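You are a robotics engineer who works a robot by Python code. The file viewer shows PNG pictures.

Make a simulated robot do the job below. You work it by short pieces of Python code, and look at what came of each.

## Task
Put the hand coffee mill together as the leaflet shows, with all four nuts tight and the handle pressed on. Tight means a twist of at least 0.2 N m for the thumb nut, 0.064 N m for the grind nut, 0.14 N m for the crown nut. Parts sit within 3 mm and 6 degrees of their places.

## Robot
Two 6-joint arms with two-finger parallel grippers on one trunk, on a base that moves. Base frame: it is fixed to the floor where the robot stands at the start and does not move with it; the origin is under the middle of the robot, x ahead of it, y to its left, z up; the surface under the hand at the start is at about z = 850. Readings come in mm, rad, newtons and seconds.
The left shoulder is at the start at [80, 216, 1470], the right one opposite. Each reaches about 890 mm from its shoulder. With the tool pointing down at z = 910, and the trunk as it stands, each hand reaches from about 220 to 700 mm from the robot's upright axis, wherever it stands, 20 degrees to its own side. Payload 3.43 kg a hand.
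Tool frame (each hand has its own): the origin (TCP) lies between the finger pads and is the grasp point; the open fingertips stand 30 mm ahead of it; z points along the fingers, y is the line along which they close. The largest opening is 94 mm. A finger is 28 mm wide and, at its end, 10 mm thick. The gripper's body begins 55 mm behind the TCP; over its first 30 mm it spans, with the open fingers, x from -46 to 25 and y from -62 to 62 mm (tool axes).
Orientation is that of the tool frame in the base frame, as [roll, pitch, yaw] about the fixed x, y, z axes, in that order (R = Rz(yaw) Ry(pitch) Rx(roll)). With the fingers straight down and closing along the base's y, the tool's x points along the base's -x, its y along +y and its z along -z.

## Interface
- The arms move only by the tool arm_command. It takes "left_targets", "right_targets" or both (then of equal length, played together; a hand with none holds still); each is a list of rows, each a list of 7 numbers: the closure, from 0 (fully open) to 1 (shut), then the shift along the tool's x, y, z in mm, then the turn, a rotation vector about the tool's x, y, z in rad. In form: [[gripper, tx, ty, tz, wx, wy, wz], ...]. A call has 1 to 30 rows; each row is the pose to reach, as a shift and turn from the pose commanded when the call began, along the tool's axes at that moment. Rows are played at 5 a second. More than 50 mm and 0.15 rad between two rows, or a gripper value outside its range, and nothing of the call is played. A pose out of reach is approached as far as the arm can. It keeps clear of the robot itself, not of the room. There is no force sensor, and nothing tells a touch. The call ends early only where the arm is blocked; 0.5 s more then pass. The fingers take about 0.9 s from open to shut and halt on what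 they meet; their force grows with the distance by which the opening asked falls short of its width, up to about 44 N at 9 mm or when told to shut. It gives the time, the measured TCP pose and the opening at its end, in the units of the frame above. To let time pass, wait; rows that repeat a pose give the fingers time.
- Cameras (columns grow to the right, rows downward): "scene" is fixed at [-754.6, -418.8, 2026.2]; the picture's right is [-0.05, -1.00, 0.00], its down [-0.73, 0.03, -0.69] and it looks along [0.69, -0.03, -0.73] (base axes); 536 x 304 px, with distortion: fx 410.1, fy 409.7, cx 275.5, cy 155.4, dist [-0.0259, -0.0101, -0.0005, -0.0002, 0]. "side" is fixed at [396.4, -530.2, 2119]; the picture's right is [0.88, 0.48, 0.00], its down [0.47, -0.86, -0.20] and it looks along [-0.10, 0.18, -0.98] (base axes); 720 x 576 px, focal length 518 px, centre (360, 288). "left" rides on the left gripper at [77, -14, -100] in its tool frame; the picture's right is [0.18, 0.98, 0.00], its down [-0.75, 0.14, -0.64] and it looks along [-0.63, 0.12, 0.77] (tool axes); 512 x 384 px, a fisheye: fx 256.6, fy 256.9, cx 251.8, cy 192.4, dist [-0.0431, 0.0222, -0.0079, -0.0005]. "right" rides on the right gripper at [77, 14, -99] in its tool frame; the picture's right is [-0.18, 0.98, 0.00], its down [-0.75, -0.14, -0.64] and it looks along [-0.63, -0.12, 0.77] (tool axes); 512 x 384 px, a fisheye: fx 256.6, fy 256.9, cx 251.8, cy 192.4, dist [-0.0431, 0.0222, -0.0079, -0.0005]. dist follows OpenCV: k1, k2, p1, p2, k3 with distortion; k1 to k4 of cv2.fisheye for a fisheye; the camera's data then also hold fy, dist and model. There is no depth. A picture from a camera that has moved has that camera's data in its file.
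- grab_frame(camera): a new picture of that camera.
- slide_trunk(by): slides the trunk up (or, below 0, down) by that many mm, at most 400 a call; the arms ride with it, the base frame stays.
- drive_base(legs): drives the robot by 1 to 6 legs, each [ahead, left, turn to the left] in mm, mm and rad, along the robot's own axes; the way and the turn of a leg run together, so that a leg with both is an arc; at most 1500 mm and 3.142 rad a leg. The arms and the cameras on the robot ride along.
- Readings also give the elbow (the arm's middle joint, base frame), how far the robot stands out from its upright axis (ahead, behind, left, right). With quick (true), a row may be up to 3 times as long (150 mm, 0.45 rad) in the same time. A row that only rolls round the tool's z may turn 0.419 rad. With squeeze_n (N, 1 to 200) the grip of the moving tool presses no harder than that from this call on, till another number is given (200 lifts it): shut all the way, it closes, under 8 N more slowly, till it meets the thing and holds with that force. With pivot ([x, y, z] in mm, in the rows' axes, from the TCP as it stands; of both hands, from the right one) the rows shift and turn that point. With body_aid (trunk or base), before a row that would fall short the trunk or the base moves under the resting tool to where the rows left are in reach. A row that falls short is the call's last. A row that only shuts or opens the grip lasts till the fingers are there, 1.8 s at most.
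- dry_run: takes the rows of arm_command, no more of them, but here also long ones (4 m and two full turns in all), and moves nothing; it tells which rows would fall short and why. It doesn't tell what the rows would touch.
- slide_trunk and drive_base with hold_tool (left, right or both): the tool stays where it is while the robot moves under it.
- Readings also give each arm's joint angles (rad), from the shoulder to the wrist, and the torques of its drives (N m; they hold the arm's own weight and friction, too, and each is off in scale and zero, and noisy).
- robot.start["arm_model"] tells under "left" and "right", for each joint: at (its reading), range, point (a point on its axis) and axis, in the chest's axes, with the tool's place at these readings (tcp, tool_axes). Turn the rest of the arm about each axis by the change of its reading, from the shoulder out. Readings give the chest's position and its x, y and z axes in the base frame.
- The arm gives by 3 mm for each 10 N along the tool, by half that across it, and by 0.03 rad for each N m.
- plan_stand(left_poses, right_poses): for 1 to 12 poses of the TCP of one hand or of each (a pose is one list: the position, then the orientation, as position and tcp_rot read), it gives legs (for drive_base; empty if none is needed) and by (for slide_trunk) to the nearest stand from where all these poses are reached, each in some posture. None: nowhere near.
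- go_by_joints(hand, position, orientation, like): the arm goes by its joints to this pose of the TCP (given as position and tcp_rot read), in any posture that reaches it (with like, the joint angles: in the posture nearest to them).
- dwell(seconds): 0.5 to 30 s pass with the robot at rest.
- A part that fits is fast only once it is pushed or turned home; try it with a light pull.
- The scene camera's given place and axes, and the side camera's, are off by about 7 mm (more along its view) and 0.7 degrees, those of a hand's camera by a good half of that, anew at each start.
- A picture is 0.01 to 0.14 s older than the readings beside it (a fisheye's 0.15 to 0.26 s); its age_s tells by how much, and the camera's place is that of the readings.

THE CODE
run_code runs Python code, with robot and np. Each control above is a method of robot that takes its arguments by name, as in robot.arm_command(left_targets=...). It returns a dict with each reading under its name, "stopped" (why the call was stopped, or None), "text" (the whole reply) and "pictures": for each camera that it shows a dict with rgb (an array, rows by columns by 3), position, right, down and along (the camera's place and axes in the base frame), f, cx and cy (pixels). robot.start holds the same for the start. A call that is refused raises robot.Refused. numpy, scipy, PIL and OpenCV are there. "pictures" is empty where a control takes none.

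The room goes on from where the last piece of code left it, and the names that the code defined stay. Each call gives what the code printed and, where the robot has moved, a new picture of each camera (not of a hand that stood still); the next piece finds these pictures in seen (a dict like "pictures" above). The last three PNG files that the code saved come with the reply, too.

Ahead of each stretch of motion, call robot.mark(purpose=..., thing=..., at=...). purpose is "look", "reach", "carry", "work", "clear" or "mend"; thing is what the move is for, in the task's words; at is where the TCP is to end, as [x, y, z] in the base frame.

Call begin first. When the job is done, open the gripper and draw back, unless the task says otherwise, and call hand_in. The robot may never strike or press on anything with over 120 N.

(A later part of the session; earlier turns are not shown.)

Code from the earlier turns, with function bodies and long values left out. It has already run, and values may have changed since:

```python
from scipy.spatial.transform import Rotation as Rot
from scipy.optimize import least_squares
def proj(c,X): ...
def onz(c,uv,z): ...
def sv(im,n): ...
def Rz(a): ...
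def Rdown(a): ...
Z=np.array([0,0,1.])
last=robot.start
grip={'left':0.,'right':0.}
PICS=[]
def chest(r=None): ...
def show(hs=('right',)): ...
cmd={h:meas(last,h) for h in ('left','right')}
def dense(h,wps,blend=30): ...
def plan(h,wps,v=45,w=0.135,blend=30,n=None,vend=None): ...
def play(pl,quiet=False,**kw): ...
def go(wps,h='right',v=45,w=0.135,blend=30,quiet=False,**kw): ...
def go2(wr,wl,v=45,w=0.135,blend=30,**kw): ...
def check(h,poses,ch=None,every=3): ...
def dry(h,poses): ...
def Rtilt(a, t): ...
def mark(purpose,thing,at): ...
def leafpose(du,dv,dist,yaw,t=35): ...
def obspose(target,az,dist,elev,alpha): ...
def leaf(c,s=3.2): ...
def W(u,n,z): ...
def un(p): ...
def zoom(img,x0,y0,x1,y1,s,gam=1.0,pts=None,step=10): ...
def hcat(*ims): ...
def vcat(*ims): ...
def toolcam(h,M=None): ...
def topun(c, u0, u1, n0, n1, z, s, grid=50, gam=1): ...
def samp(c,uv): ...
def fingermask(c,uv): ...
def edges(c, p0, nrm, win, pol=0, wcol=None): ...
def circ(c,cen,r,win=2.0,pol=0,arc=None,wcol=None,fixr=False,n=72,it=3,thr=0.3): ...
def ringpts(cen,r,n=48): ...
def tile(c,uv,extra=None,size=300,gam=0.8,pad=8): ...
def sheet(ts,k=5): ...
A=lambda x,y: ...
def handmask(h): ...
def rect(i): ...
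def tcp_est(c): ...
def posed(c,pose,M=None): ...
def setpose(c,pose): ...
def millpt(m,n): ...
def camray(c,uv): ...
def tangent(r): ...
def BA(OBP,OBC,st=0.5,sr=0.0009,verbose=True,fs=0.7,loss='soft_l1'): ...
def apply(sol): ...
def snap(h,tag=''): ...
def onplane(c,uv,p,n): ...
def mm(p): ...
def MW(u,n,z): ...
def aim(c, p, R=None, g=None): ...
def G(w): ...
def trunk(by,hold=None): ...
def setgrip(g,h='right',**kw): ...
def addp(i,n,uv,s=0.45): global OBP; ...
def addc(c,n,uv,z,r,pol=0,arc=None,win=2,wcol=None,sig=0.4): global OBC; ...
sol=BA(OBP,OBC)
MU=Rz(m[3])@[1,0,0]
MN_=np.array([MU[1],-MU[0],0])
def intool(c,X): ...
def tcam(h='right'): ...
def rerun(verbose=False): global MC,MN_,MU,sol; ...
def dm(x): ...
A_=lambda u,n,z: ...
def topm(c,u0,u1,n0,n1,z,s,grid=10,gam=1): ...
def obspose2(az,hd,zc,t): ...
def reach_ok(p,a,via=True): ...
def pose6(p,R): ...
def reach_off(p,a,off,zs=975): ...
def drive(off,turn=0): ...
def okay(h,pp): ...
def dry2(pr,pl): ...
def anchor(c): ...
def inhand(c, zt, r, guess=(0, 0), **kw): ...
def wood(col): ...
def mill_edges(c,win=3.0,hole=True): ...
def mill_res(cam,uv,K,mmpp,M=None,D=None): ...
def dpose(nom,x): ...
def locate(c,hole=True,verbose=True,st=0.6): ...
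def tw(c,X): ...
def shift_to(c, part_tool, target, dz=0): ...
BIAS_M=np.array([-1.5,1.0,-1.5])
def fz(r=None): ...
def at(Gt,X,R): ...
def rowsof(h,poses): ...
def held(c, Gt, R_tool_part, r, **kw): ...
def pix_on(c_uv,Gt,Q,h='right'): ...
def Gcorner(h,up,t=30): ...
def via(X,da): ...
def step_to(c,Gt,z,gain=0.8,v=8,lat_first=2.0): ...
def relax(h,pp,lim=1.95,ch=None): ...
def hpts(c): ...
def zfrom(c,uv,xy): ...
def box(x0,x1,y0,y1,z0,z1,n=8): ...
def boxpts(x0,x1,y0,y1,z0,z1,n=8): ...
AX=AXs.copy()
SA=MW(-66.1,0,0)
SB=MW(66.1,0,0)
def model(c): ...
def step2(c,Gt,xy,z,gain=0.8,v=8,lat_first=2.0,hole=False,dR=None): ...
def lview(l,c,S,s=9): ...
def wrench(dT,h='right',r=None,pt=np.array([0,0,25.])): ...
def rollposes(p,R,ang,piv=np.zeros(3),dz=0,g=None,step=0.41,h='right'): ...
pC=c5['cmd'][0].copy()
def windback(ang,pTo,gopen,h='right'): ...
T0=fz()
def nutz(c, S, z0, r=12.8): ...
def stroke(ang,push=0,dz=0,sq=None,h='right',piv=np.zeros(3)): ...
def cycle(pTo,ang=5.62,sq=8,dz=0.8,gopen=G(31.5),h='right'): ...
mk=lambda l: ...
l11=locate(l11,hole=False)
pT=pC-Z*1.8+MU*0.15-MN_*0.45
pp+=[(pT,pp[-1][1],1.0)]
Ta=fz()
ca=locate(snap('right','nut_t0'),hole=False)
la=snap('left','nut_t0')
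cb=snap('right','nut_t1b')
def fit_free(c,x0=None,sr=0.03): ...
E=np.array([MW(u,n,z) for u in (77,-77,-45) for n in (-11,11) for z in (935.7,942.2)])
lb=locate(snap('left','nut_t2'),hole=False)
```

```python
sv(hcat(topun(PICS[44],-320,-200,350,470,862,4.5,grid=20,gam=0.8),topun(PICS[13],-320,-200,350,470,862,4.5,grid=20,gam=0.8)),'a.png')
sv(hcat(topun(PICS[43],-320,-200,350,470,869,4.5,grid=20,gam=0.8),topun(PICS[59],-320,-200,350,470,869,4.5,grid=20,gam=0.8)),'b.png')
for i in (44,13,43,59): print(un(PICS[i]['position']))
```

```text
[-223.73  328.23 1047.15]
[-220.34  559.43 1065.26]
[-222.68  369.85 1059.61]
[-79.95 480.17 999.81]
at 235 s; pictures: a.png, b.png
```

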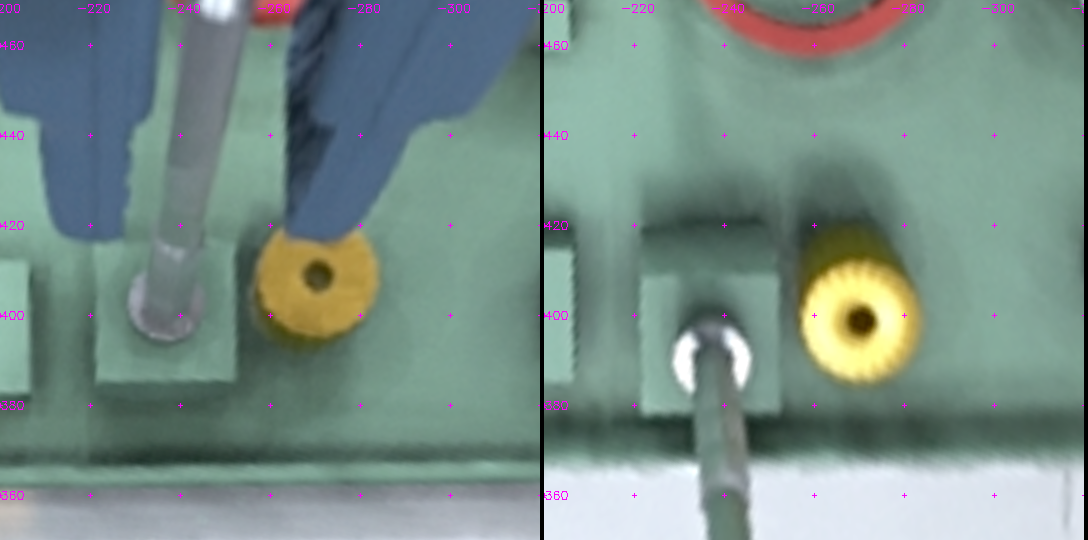

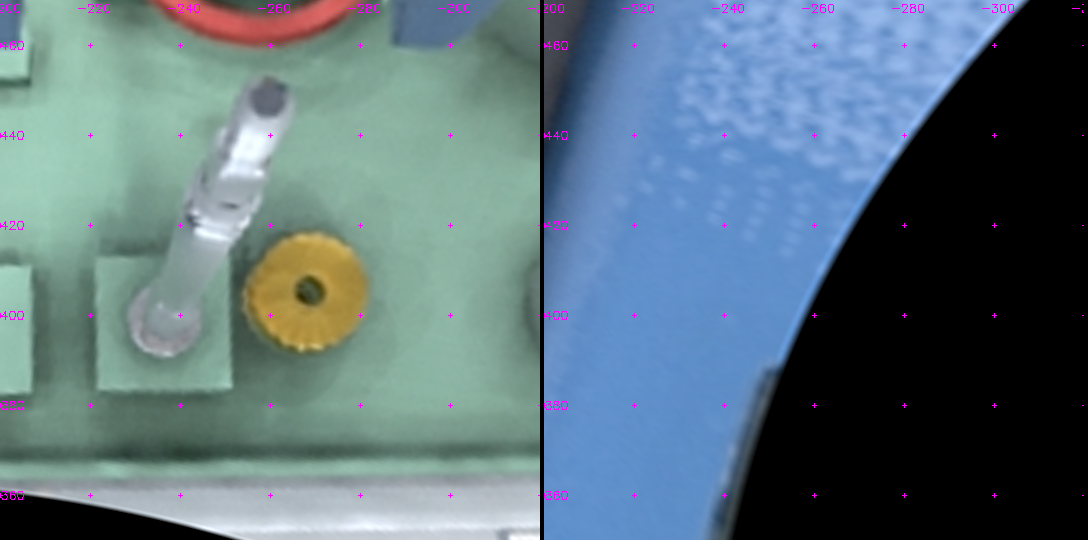

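```python
nA=sol['C']['nutAh'][:3].copy()
p0,R0=cmd['right']; gs=grip['right']; grip['right']=G(32)
RN=Rdown(51); pN=nA*[1,1,0]+Z*(871+30+24)
wps=[(p0+Z*26,R0,G(32)),(p0+Z*34-MU*70+MN_*20,Rdown(-75),G(34)),(W(170,560,1000),Rdown(-35),G(38)),(W(-100,505,965),Rdown(20)),(pN+Z*12+W(25,15,0),RN),(pN,RN)]
pr=plan('right',wps,v=44,w=0.135,blend=14); pr,env=relax('right',pr); pr.append(pr[-1]); print(len(pr),env)
pl0,Rl0=cmd['left']; plB=pl0+Rz(85)@np.array([80,0,0])
pl=plan('left',[(plB,Rl0)],n=8); pl=[(pl0,Rl0,0.)]*3+pl; pl+= [pl[-1]]*(len(pr)-len(pl))
ok=dry2(pr,pl); grip['right']=gs
if ok:
    mark('clear','thumb nut',p0+Z*26)
    setgrip(G(32),quiet=True)
    mark('reach','thumb nut',pN-Z*35)
    play({'right':pr,'left':pl})
    n1=snap('right','nutA_hover'); l1=locate(snap('left','nutB_done'),hole=False)
    o=circ(n1,nA*[1,1,0]+Z*871.2,3.3,3); o=circ(n1,o['c'],3.3,1.5); print(un(o['c']),o['r'],o['rms'],intool(n1,o['c']))
    sv(hcat(tile(n1,o['uv'],[proj(n1,ringpts(o['c'],12.4,24))],size=450,pad=45),zoom(l1['rgb'],180,50,320,140,5,0.6)),'a.png')
```

```text
22 [0. 0. 1. 2. 2. 2. 1. 1. 1. 0. 0. 0. 0. 0. 0. 0. 0. 0. 0. 0. 0.]
right t 240.9 p [  75.1 -480.2  922.8] err [-1.47 -0.21 -2.2 ] rot err [0.08 0.2  0.03] w 37.4 q [ 1.49  0.15  0.    1.58 -0.   -1.73 -2.64] chest z 1471.5 stop None
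left t 240.9 p [ 728.3  214.7 1053.6] err [-1.29  0.35  0.68] rot err [0.08 0.07 0.07] w 93.9 q [ 0.37  0.37  0.    1.38  1.03 -1.82 -1.52] chest z 1471.5 stop None
153 left dp [ 1.04 -0.61  0.74] dr [-0.    0.04  0.03] n [40 17 18 47  0] med [-0.04, -0.13, 0.21, 0.04, None] mad 0.22
[-269.13  406.06  871.2 ] 3.369119401135617 0.11124913641123421 [-1.21 -1.53 52.61]
at 241 s; pictures: scene, right, left, side, a.png
```

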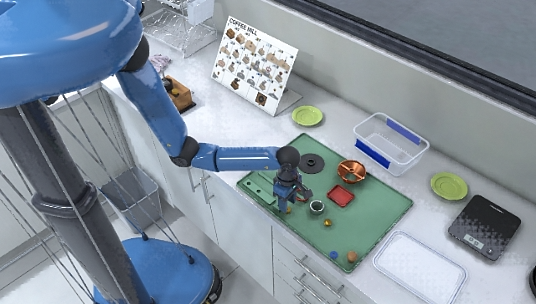

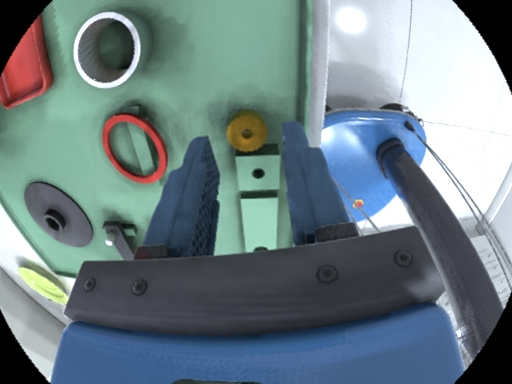

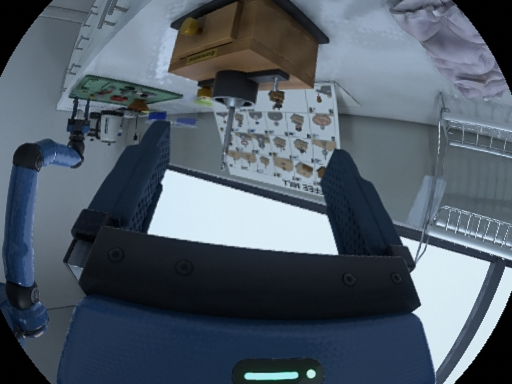

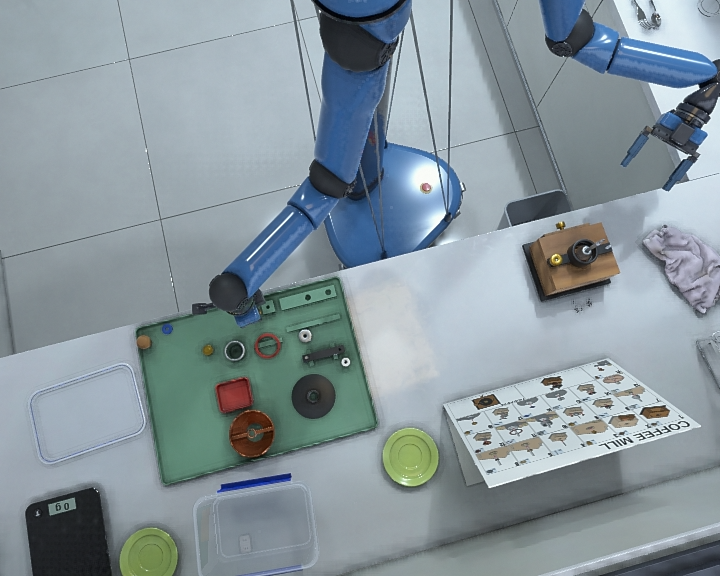

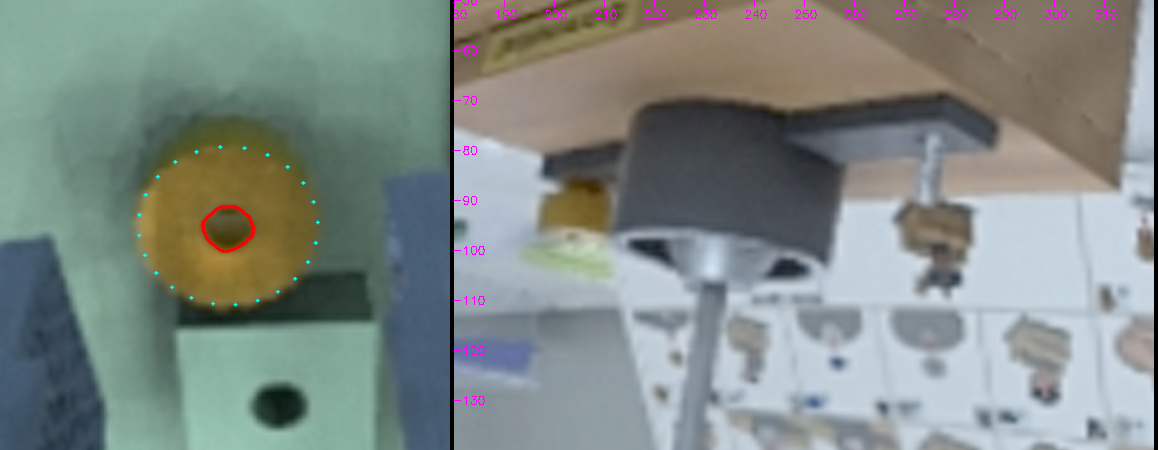

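```python
def gos(wps,h='right',v=45,w=0.135,blend=30,quiet=False,**kw):
    pp=plan(h,wps,v,w,blend); return play({h:pp+[pp[-1]]},quiet,**kw)
tgt=onz(n1,proj(n1,o['c']),871.7)+Z*20
a_=aim(n1,tgt,None,G(33))
mark('reach','thumb nut',tgt)
gos([(a_[0]+Z*20,None,G(34)),a_],v=14,blend=5)
n2=snap('right','nutA_down')
o=circ(n2,nA*[1,1,0]+Z*871.7,3.3,3); o=circ(n2,o['c'],3.3,1.5); print(un(o['c']),o['r'],o['rms'],intool(n2,o['c']))
o2=circ(n2,o['c'],12.4,1.5,wcol=np.array([-1,0.5,0.5]),arc=[(-50,150)]); print(o2['r'],intool(n2,o2['c']))
sv(tile(n2,o['uv'],[o2['uv']],size=500,pad=40),'a.png')
```

```text
right t 242.2 p [  77.  -481.1  889.8] err [-1.13 -0.97 -3.09] rot err [0.08 0.2  0.03] w 33.5 q [ 1.48  0.15  0.    1.47 -0.   -1.62 -2.63] chest z 1471.5 stop None
[-269.09  404.83  871.7 ] 3.3035376917977617 0.13397959475992016 [-0.75  2.26 19.03]
12.37278801926065 [-1.19  2.37 19.03]
at 242 s; pictures: scene, right, side, a.png
```

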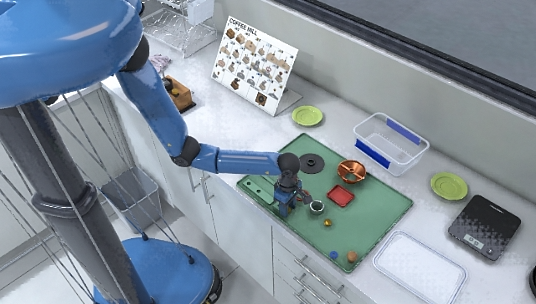

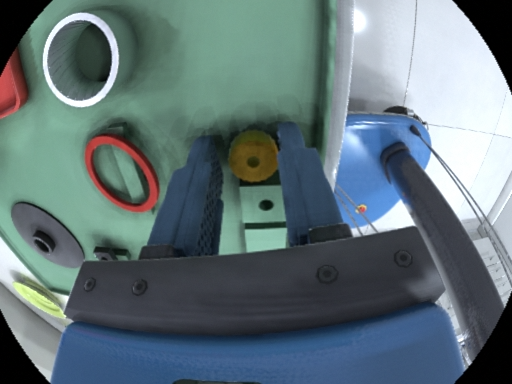

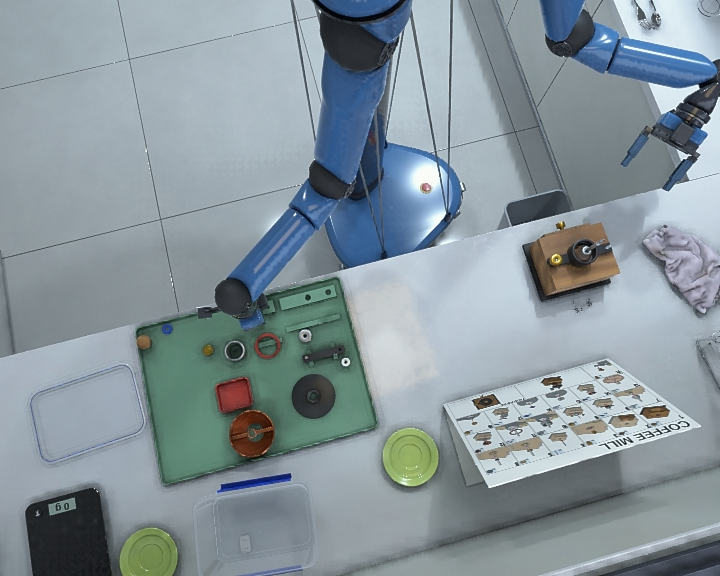

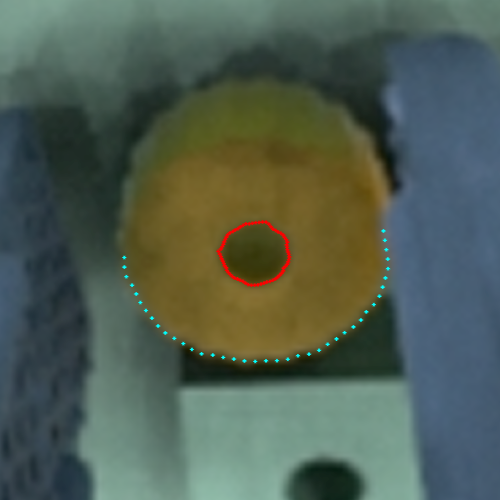

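```python
p_=cmd['right'][0]+cmd['right'][1]@np.array([-0.9,2.0,0])
play({'right':[(p_,cmd['right'][1],G(32)),(p_,cmd['right'][1],1.0)]},squeeze_n=20)
n4=snap('right','nutA_grip'); o=circ(n4,tw(n4,[0,0,19]),3.3,2.5); o=circ(n4,o['c'],3.3,1.3); print(intool(n4,o['c']),o['r'],un(n4['pose'][0]))
p0,R0=cmd['right']; RS=Rdown(173)
pS=SB+Z*1022-BIAS_M
wps=[(p0+Z*45,Rdown(54)),(W(-90,520,965),Rdown(80)),(W(170,570,1000),Rdown(110)),(MW(-110,105,1020),Rdown(148)),(MW(50,85,1023),Rdown(168)),(pS+MU*8+MN_*25,RS),(pS,RS)]
pp=plan('right',wps,v=44,w=0.135,blend=22); pp,env=relax('right',pp); print(len(pp),env); 
for p,R,g in pp[-12:]: print(mm(p).round(), round(np.linalg.norm((p-AX)[:2])))
print(okay('right',pp),last['right_width'])
```

```text
right t 244.2 p [  77.5 -479.3  890.2] err [ 0.36 -1.13 -2.69] rot err [-0.   -0.19  0.03] w 23.8 q [ 1.48  0.15  0.    1.48  0.   -1.62 -2.64] chest z 1471.5 stop None
[-0.8  -0.01 19.  ] 3.050086261986616 [-268.7   405.32  890.29]
24 [0. 0. 0. 0. 0. 0. 0. 0. 0. 0. 0. 0. 0. 0. 0. 0. 0. 0. 0. 0. 0. 0. 0. 0.]
[-315.   97. 1003.] 329
[-272.   99. 1006.] 289
[-228.  100. 1010.] 249
[-185.  102. 1014.] 211
[-142.  104. 1017.] 176
[ -99.  103. 1020.] 143
[ -55.   98. 1021.] 113
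[ -12.   93. 1022.] 93
[  31.   87. 1023.] 92
[  61.   59. 1023.] 85
[  71.   21. 1023.] 74
[  67.    2. 1024.] 67
True 23.8
at 244 s; pictures: scene, right, side
```

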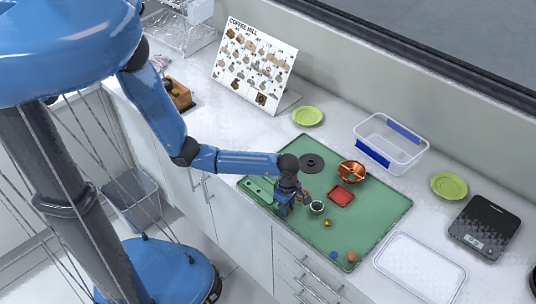

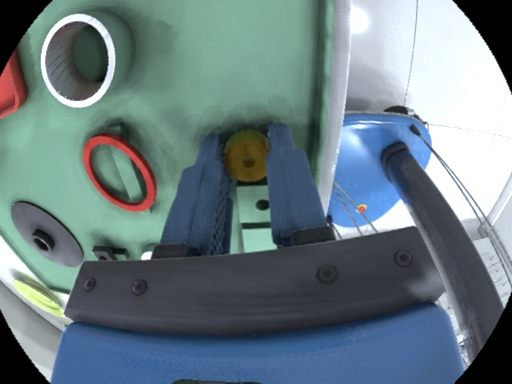

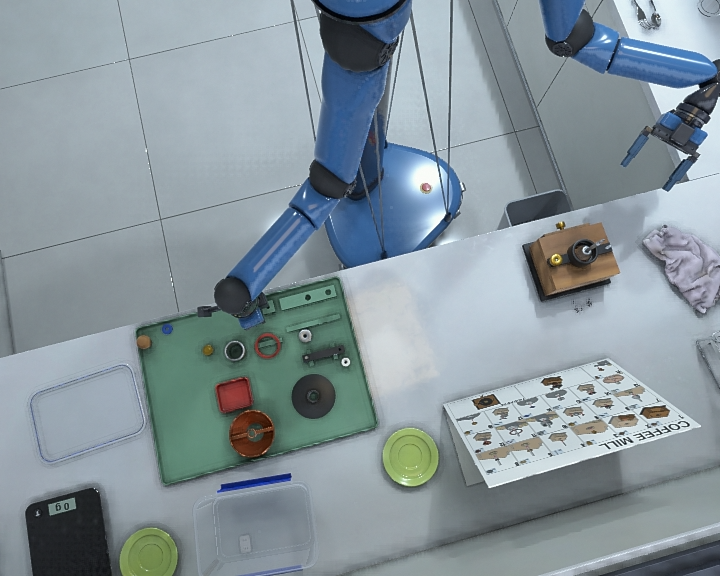

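```python
mark('carry','thumb nut',SB+Z*981)
play({'right':pp+[pp[-1]]})
c1=locate(snap('right','nut2_over'),hole=False); l1=locate(snap('left','nut2_over'),hole=False)
o=circ(c1,tw(c1,[-0.5,0,19]),3.3,1.5); print(intool(c1,o['c']),o['r'],mm(o['c']))
sv(hcat(zoom(l1['rgb'],245,65,305,145,7,0.6,[proj(l1,ringpts(tw(c1,[-0.5,0,19]),12.4,24)),proj(l1,ringpts(tw(c1,[-0.5,0,37]),6.3,16))]),zoom(c1['rgb'],200,70,310,200,5,0.8,model(c1)+[o['uv']])),'a.png')
```

```text
right t 249.9 p [ 747.7   46.4 1022.7] err [-0.06  0.2  -0.8 ] rot err [ 0.04  0.05 -0.05] w 23.8 q [-0.47  0.82  0.    0.8   0.   -1.62 -2.82] chest z 1470.9 stop None
156 right dp [-0.2   0.24 -0.05] dr [-0.07  0.02  0.04] n [33 30 47 15  0] med [-0.15, -0.16, 0.09, 0.65, None] mad 0.25
157 left dp [ 0.58 -0.78  0.7 ] dr [ 0.04 -0.01  0.02] n [40 14 10 47  0] med [0.0, 0.04, 0.49, 0.02, None] mad 0.23
[-0.89 -0.13 19.  ] 2.8603716734426072 [  65.12    1.12 1003.76]
at 250 s; pictures: scene, right, side, a.png
```

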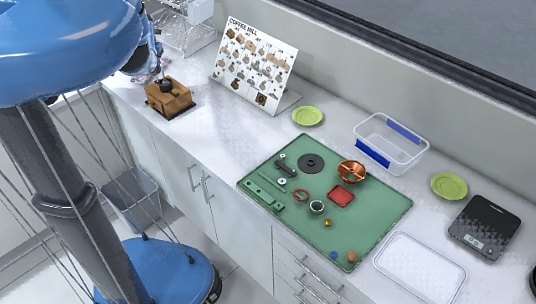

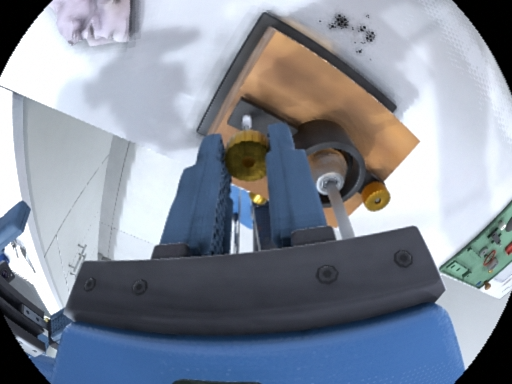

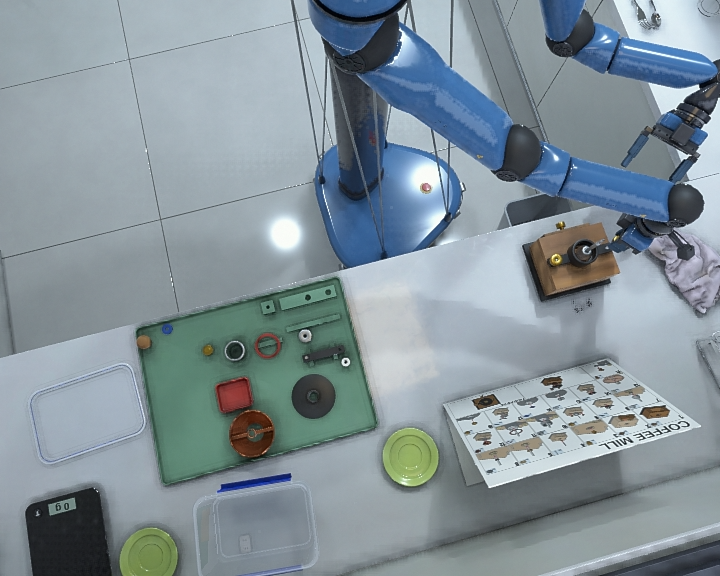

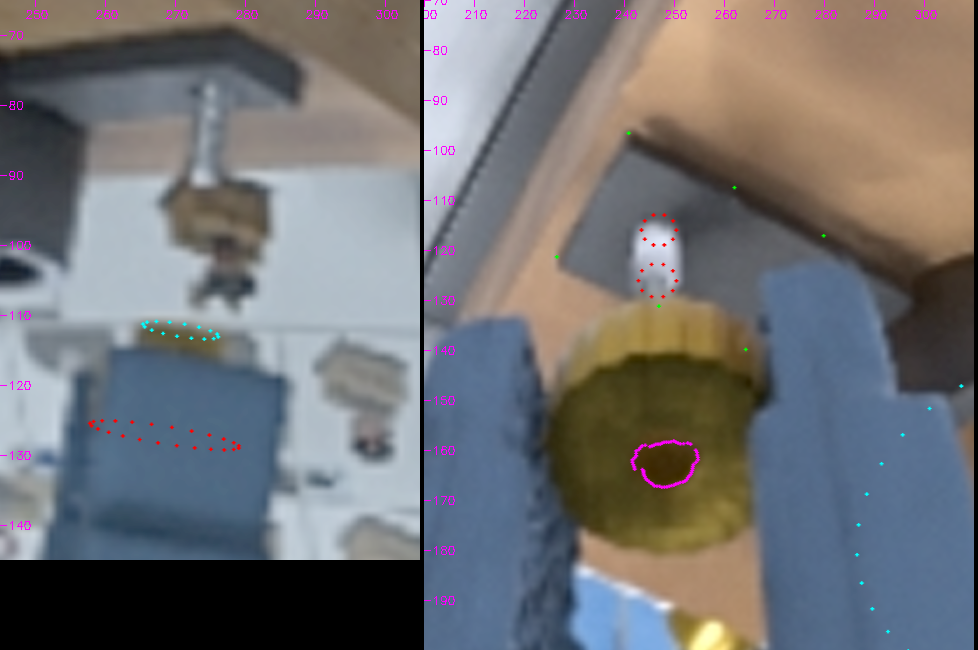

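```python
NT=np.array([-0.45,-0.1,18.3]); NBt=NT+[0,0,18]
def step2(c,Gt,xy,z,gain=0.8,v=8,lat_first=2.0,hole=False,dR=None,loc=True):
    X=tw(c,Gt); e=(X-xy)*[1,1,0]; base=c['cmd'][0]-e*gain; dz=X[2]-z
    gos([(base-Z*min(lat_first,dz*0.5),dR),(base-Z*dz,)],v=v,blend=2,quiet=True)
    if last['stopped']: print('stopped')
    c2=snap('right','step')
    if loc: locate(c2,hole=hole,verbose=False)
    X2=tw(c2,Gt)
    print('off',(mm(X2)-mm(xy))[:2].round(2),'z',X2[2].round(2),'F',wrench(fz()-T0),'raw z',(tcp_est(c2)[0]+c2['pose'][1]@Gt)[2].round(1),'cmd z',(cmd['right'][0]+cmd['right'][1]@Gt)[2].round(1)); return c2
T0=fz()
c2=step2(c1,NBt,SB,962.5,gain=0.6,v=12,lat_first=8)
l2=locate(snap('left','nut2_near'),hole=False,verbose=False)
def lview(l,c,S,s=9):
    m=proj(l,S+Z*962).astype(int)
    return zoom(l['rgb'],m[0]-24,m[1]-24,m[0]+24,m[1]+24,s,0.6,[proj(l,ringpts(tw(c,NBt),6.3,16)),proj(l,np.array([S+Z*z for z in range(943,960,4)]))])
sv(hcat(lview(l2,c2,SB,11),zoom(c2['rgb'],215,100,290,190,6,0.8,model(c2)+[proj(c2,ringpts(tw(c2,NT),3.3,12))])),'a.png')
```

```text
off [0.7  0.11] z 962.49 F [-0.4  0.  -0.1] raw z 961.0 cmd z 963.2
at 251 s; pictures: scene, right, side, a.png
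```

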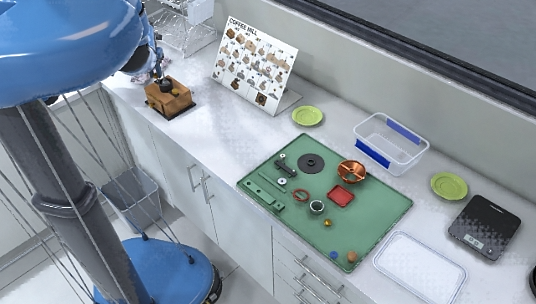

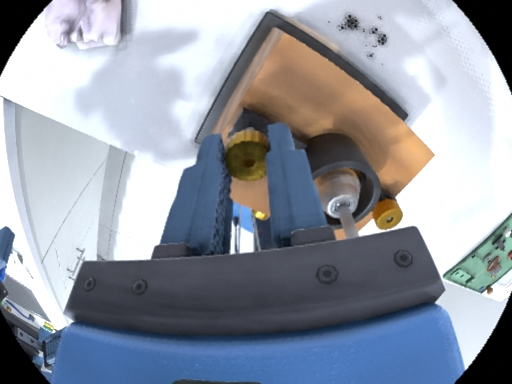

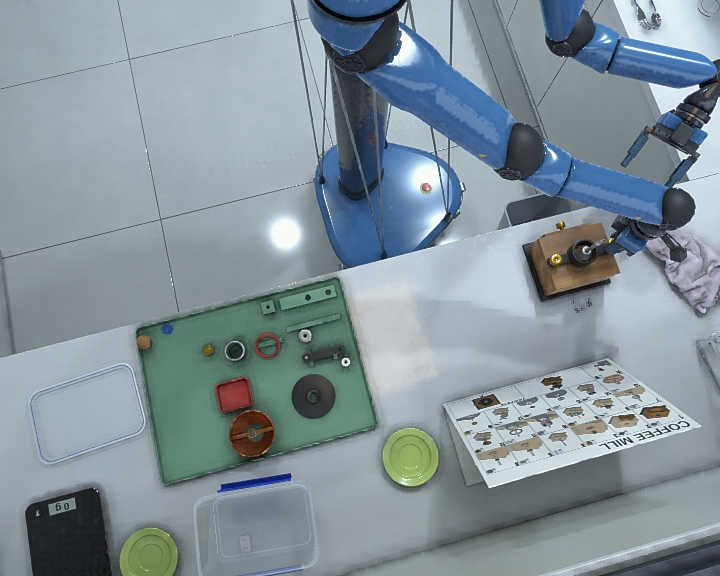

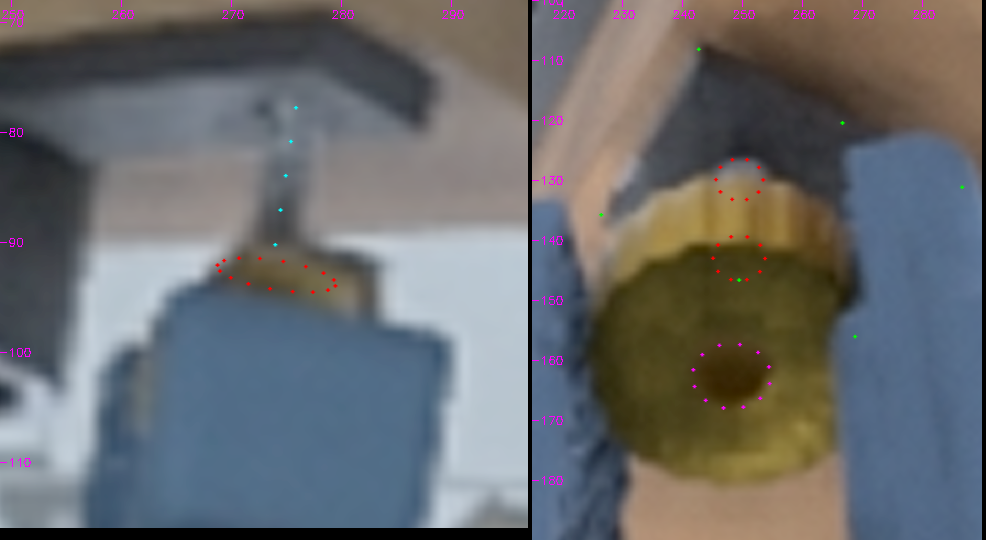

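```python
c3=step2(c2,NBt,SB,954.5,gain=0.5,v=4,lat_first=1.5)
o=circ(c3,tw(c3,NT),3.3,1.5); print(intool(c3,o['c']))
```

```text
off [0.08 0.24] z 953.6 F [-0.5 -0.4  0.3] raw z 953.2 cmd z 955.2
[-0.45  0.2  18.3 ]
at 252 s; pictures: scene, right, side
```

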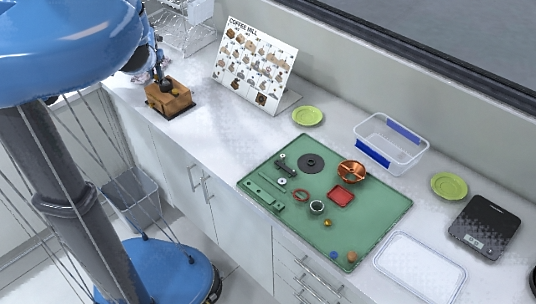

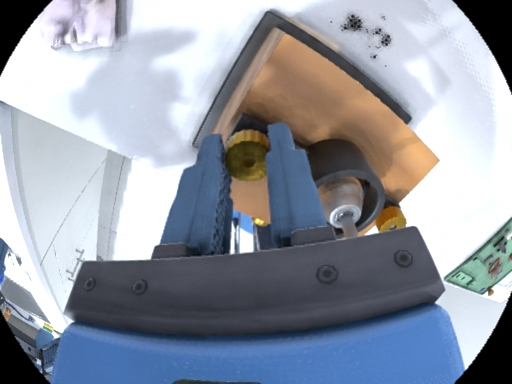

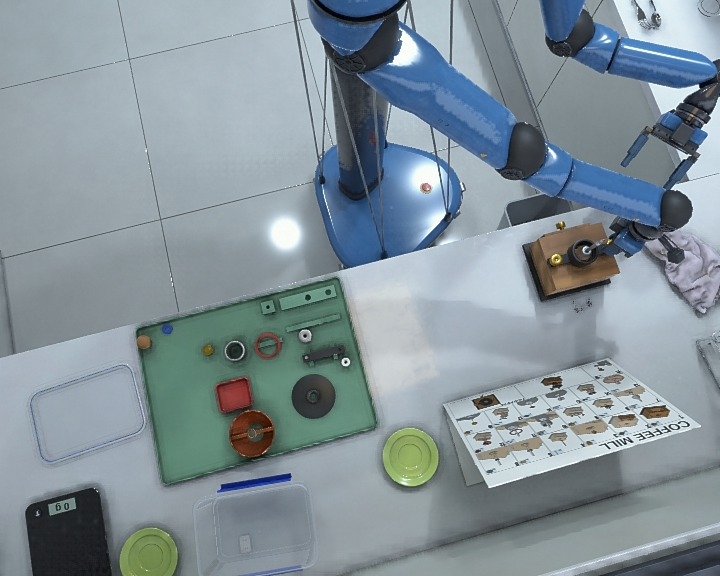

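```python
p0,R0=cmd['right']; p1=p0-Z*7.2
mark('work','thumb nut',p1)
pp=[(p0-Z*2.5,R0,1.0),(p0-Z*5,R0,1.0),(p1,R0@Rot.from_rotvec([0,0,0.08]).as_matrix(),1.0)]
pp+=rollposes(p1,pp[-1][1],5.54,piv=NT,dz=0.8)
play({'right':pp+[pp[-1]]})
print(wrench(fz()-T0),fz())
c4=locate(snap('right','nut2_s1'),hole=False); l4=locate(snap('left','nut2_s1'),hole=False,verbose=False)
print(mm(tw(c4,NBt)),mm(cmd['right'][0]+cmd['right'][1]@NBt))
ims=[zoom(c4['rgb'],220,120,280,190,4,0.7,step=0)]; lm=[zoom(l4['rgb'],255,68,295,108,6,0.5,step=0)]
sv(vcat(hcat(*ims),hcat(*lm)),'a.png')
```

```text
right t 255.6 p [746.3  47.8 985.1] err [-0.9   0.51  1.55] rot err [-0.06  0.03  0.06] w 23.8 q [-0.47  0.87  0.    0.59  0.   -1.46  2.81] chest z 1469.3 stop None
[-0.4 -1.5  4.9] [ 1.44 20.19 -0.1   5.53 -0.23  0.27  0.02]
161 right dp [ 0.12  0.13 -0.27] dr [0.01 0.04 0.19] n [46  0 44  9  0] med [-0.06, None, -0.03, 0.02, None] mad 0.26
[ 66.11   0.05 947.52] [ 66.43   0.39 947.25]
at 256 s; pictures: scene, right, side, a.png
```

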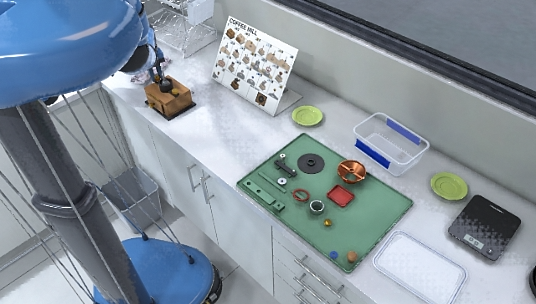

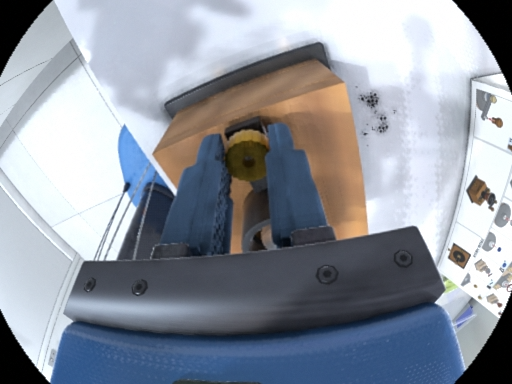

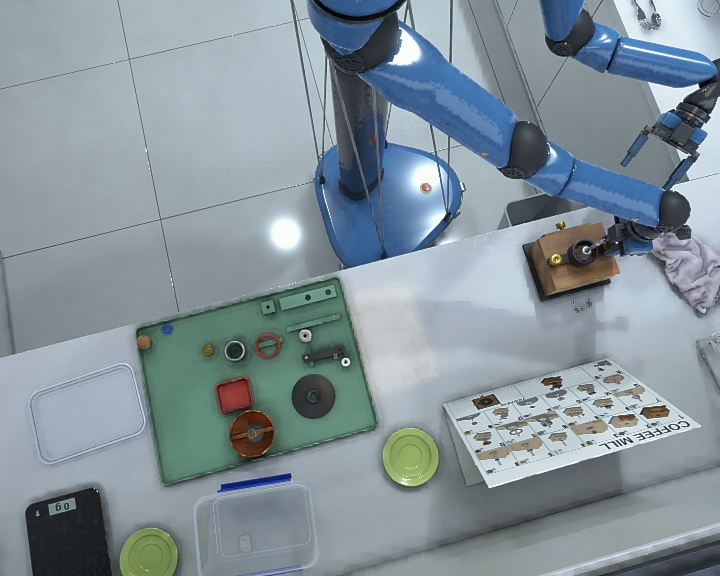

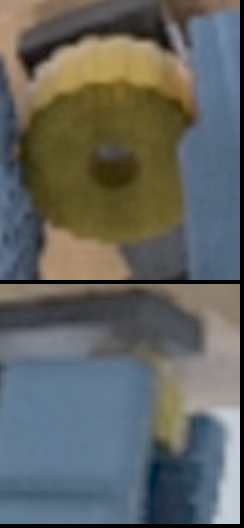

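```python
pC=MW(66.35,0.15,985.6)
for k,(zz,sq,dz) in enumerate([(0,14,2.0),(-0.8,8,0.8),(-1.3,8,0.8)]):
    cycle(pC+Z*zz,sq=sq,dz=dz)
    c11=snap('right','nut2_s'); l11=snap('left','nut2_s')
    ims.append(zoom(c11['rgb'],220,120,280,190,4,0.7,step=0)); lm.append(zoom(l11['rgb'],255,68,295,108,6,0.5,step=0))
    if abs(fz()[6])>0.1: break
sv(vcat(hcat(*ims),hcat(*lm)),'a.png')
```

```text
t 263.5 w 23.9 p [ 66.5  -1.5 982. ] q6 2.813 dT [ 0.8  -2.93  0.02 -1.2  -0.38 -0.44  0.05] [ 2.4 -0.3  2.7]
t 271.5 w 23.7 p [ 66.   -1.7 981.6] q6 2.81 dT [-0.55 -1.97  0.05 -1.63  0.07 -0.22 -0.01] [0.6 0.9 3.1]
t 279.4 w 23.8 p [ 67.1  -1.3 981.1] q6 2.81 dT [-0.3  -1.64 -0.14 -1.39  0.18 -0.42  0.03] [1.2 1.5 1.7]
at 279 s; pictures: scene, side, a.png
```

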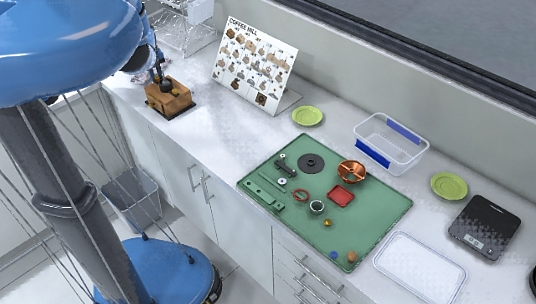

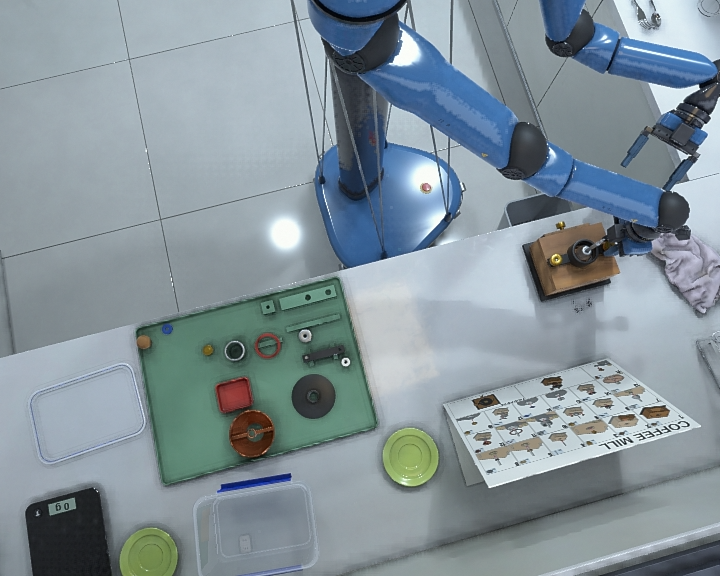

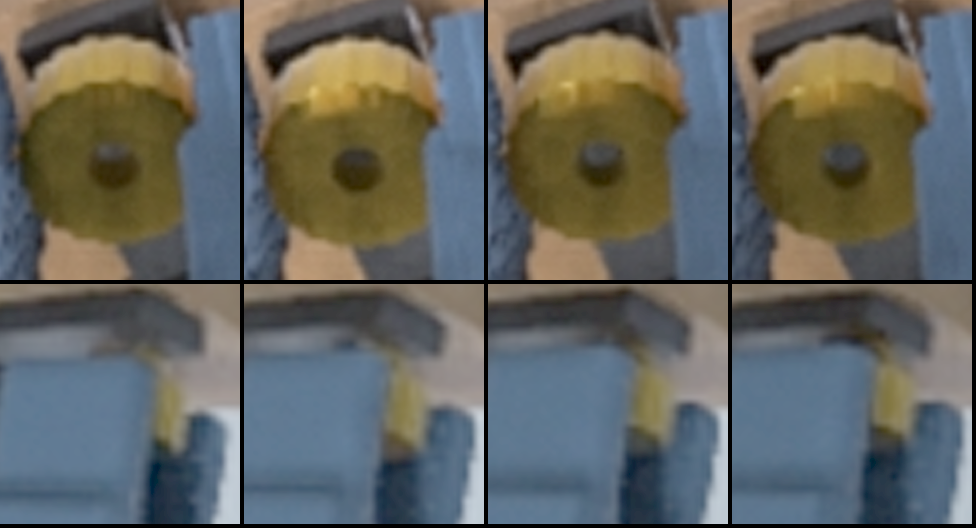

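```python
pT=pC-Z*1.8+MU*0.15
pp=windback(5.62,pT,G(31.5)); pp+=[(pT,pp[-1][1],1.0)]
pp+=rollposes(pT,pp[-1][1],1.6,g=1.0,dz=0.25)
play({'right':pp},squeeze_n=14,quiet=True); print(last['right_joint angles'][6],fz()[6],last['right_width'])
tot=1.6
while fz()[6]<0.1 and tot<5.5:
    play({'right':rollposes(*cmd['right'],0.8,g=1.0,dz=0.12)},quiet=True); tot+=0.8
    print(last['right_joint angles'][6],fz()[6],last['right_width'])
c12=snap('right','nut2_s'); l12=locate(snap('left','nut2_s'),hole=False)
ims.append(zoom(c12['rgb'],220,120,280,190,4,0.7,step=0)); lm.append(zoom(l12['rgb'],255,68,295,108,6,0.5,step=0))
sv(vcat(hcat(*ims),hcat(*lm)),'a.png')
```

```text
-1.21 0.03 23.7
-0.408 0.04 23.7
0.387 0.0 23.7
1.183 0.23 24.4
170 left dp [ 0.7  -0.09  0.15] dr [ 0.02 -0.01  0.01] n [19 16  4 47  0] med [-0.09, -0.1, 0.25, -0.01, None] mad 0.27
at 288 s; pictures: scene, right, side, a.png
```

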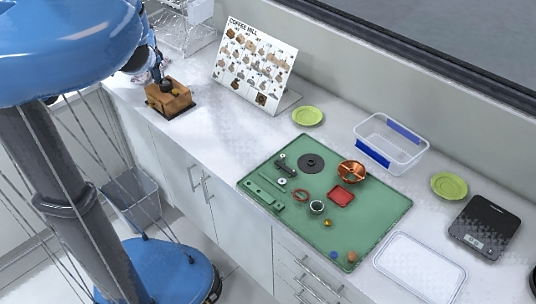

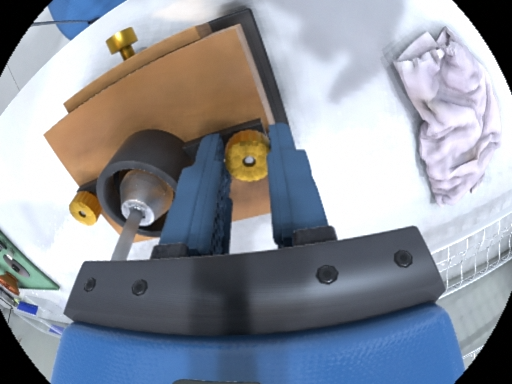

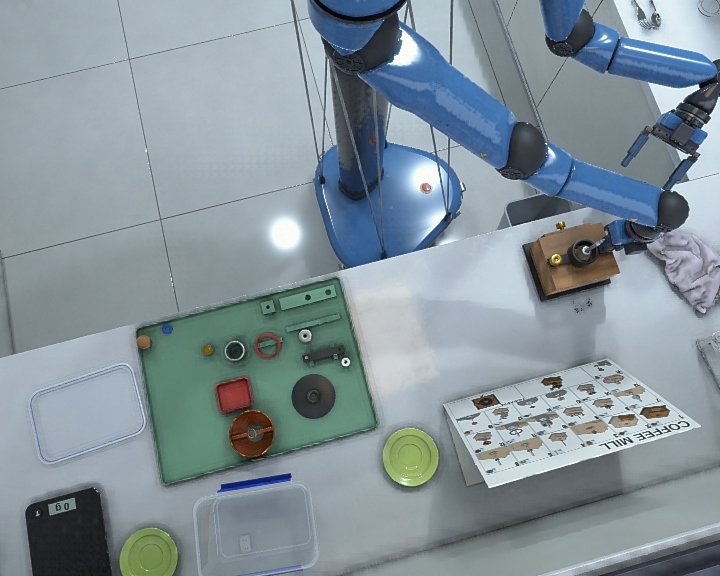

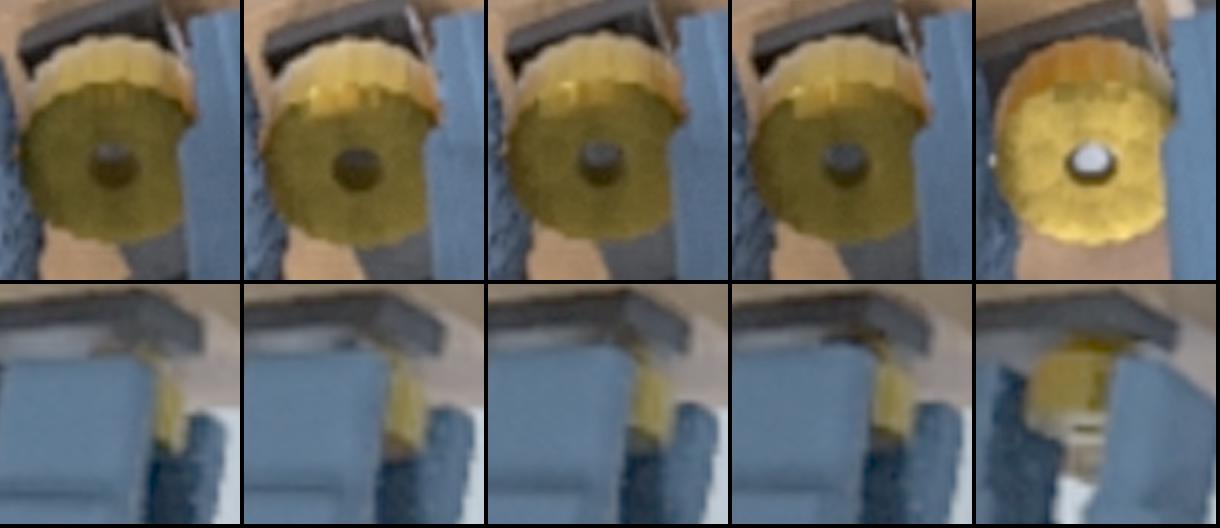

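```python
for k in range(4):
    pp=([(cmd['right'][0],cmd['right'][1],1.0)] if k==0 else [])+rollposes(*cmd['right'],0.09,g=1.0,step=0.05)
    play({'right':pp},squeeze_n=27,quiet=True); print(last['right_joint angles'][6],fz()[6],last['right_width'])
    if fz()[6]>0.33: break
l12=locate(snap('left','nut2_t'),hole=False)
sv(zoom(l12['rgb'],190,55,310,125,8,0.55,[proj(l12,ringpts(SB+Z*961.2,12.3,20)),proj(l12,ringpts(SB+Z*943.2,6.3,16)),proj(l12,ringpts(SA+Z*961.2,12.3,20))]),'a.png')
```

```text
1.265 0.28 23.8
1.361 0.3 23.8
1.447 0.32 23.8
1.534 0.3 23.8
171 left dp [ 0.69 -0.18  0.22] dr [ 0.04 -0.02  0.02] n [22 15  4 47  0] med [-0.07, -0.04, 0.02, -0.03, None] mad 0.28
at 291 s; pictures: scene, right, side, a.png
```

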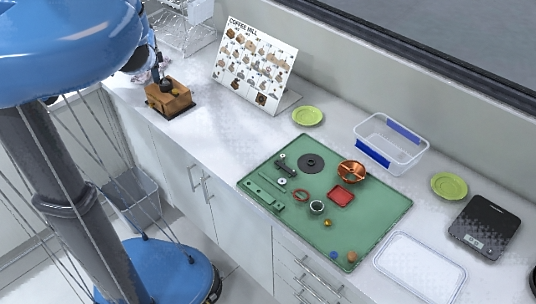

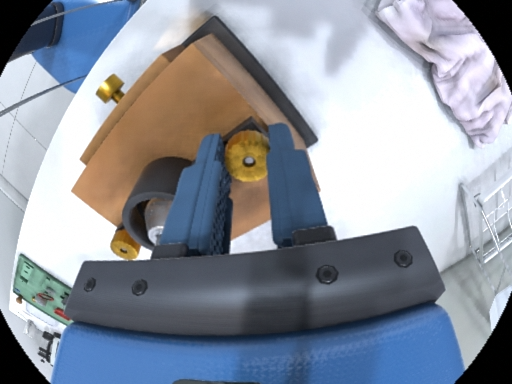

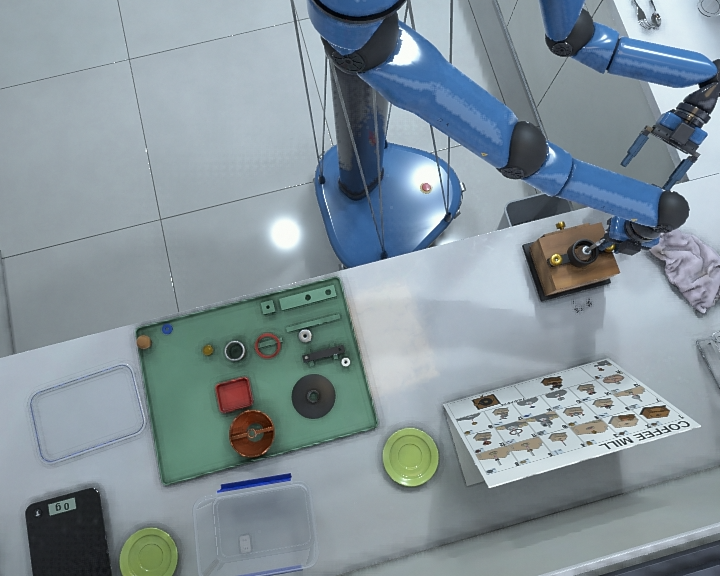

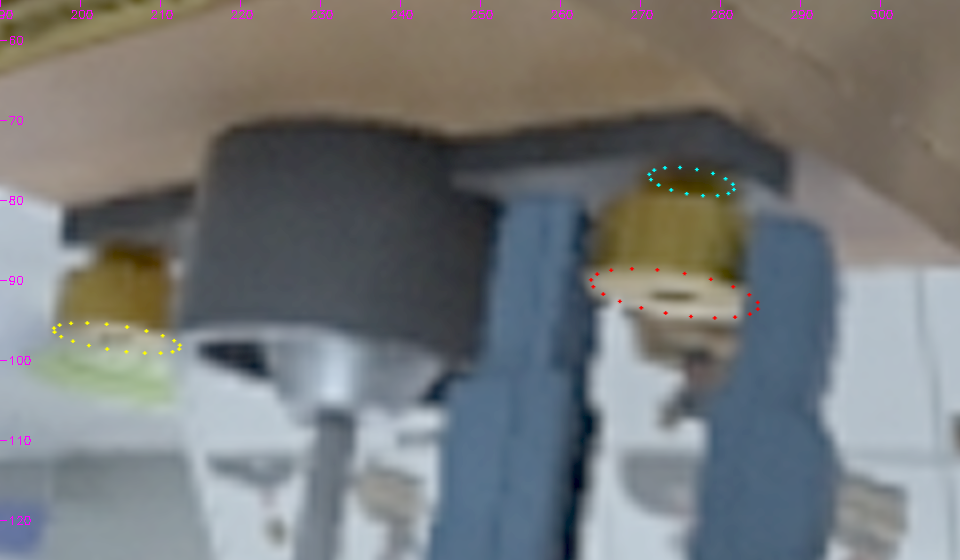

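```python
rg=sol['C']['ring'][:3].copy()
ts=[]
for i in (152,154,81,83,85,13):
    c=PICS[i]; uv=proj(c,ringpts(rg,24,8)); print(i,c['tag'],np.linalg.norm(c['position']-rg).round())
    ts.append(tile(c,uv,size=400,pad=16,gam=0.9))
sv(sheet(ts,3),'a.png')
sv(hcat(zoom(PICS[10]['rgb'],195,75,285,160,7,0.9,step=0)[::-1,::-1],zoom(PICS[11]['rgb'],235,150,335,235,6,0.9,step=0)[::-1,::-1]),'b.png')
sv(hcat(zoom(PICS[144]['rgb'],90,0,250,130,4,0.6),zoom(PICS[146]['rgb'],270,10,430,160,4,0.6)),'c.png')
```

```text
152 nutA_hover 161.0
154 nutA_down 133.0
81 cone_hover 176.0
83 cone_down 149.0
85 cone_up 172.0
13 tray2 234.0
at 291 s; pictures: a.png, b.png, c.png
```

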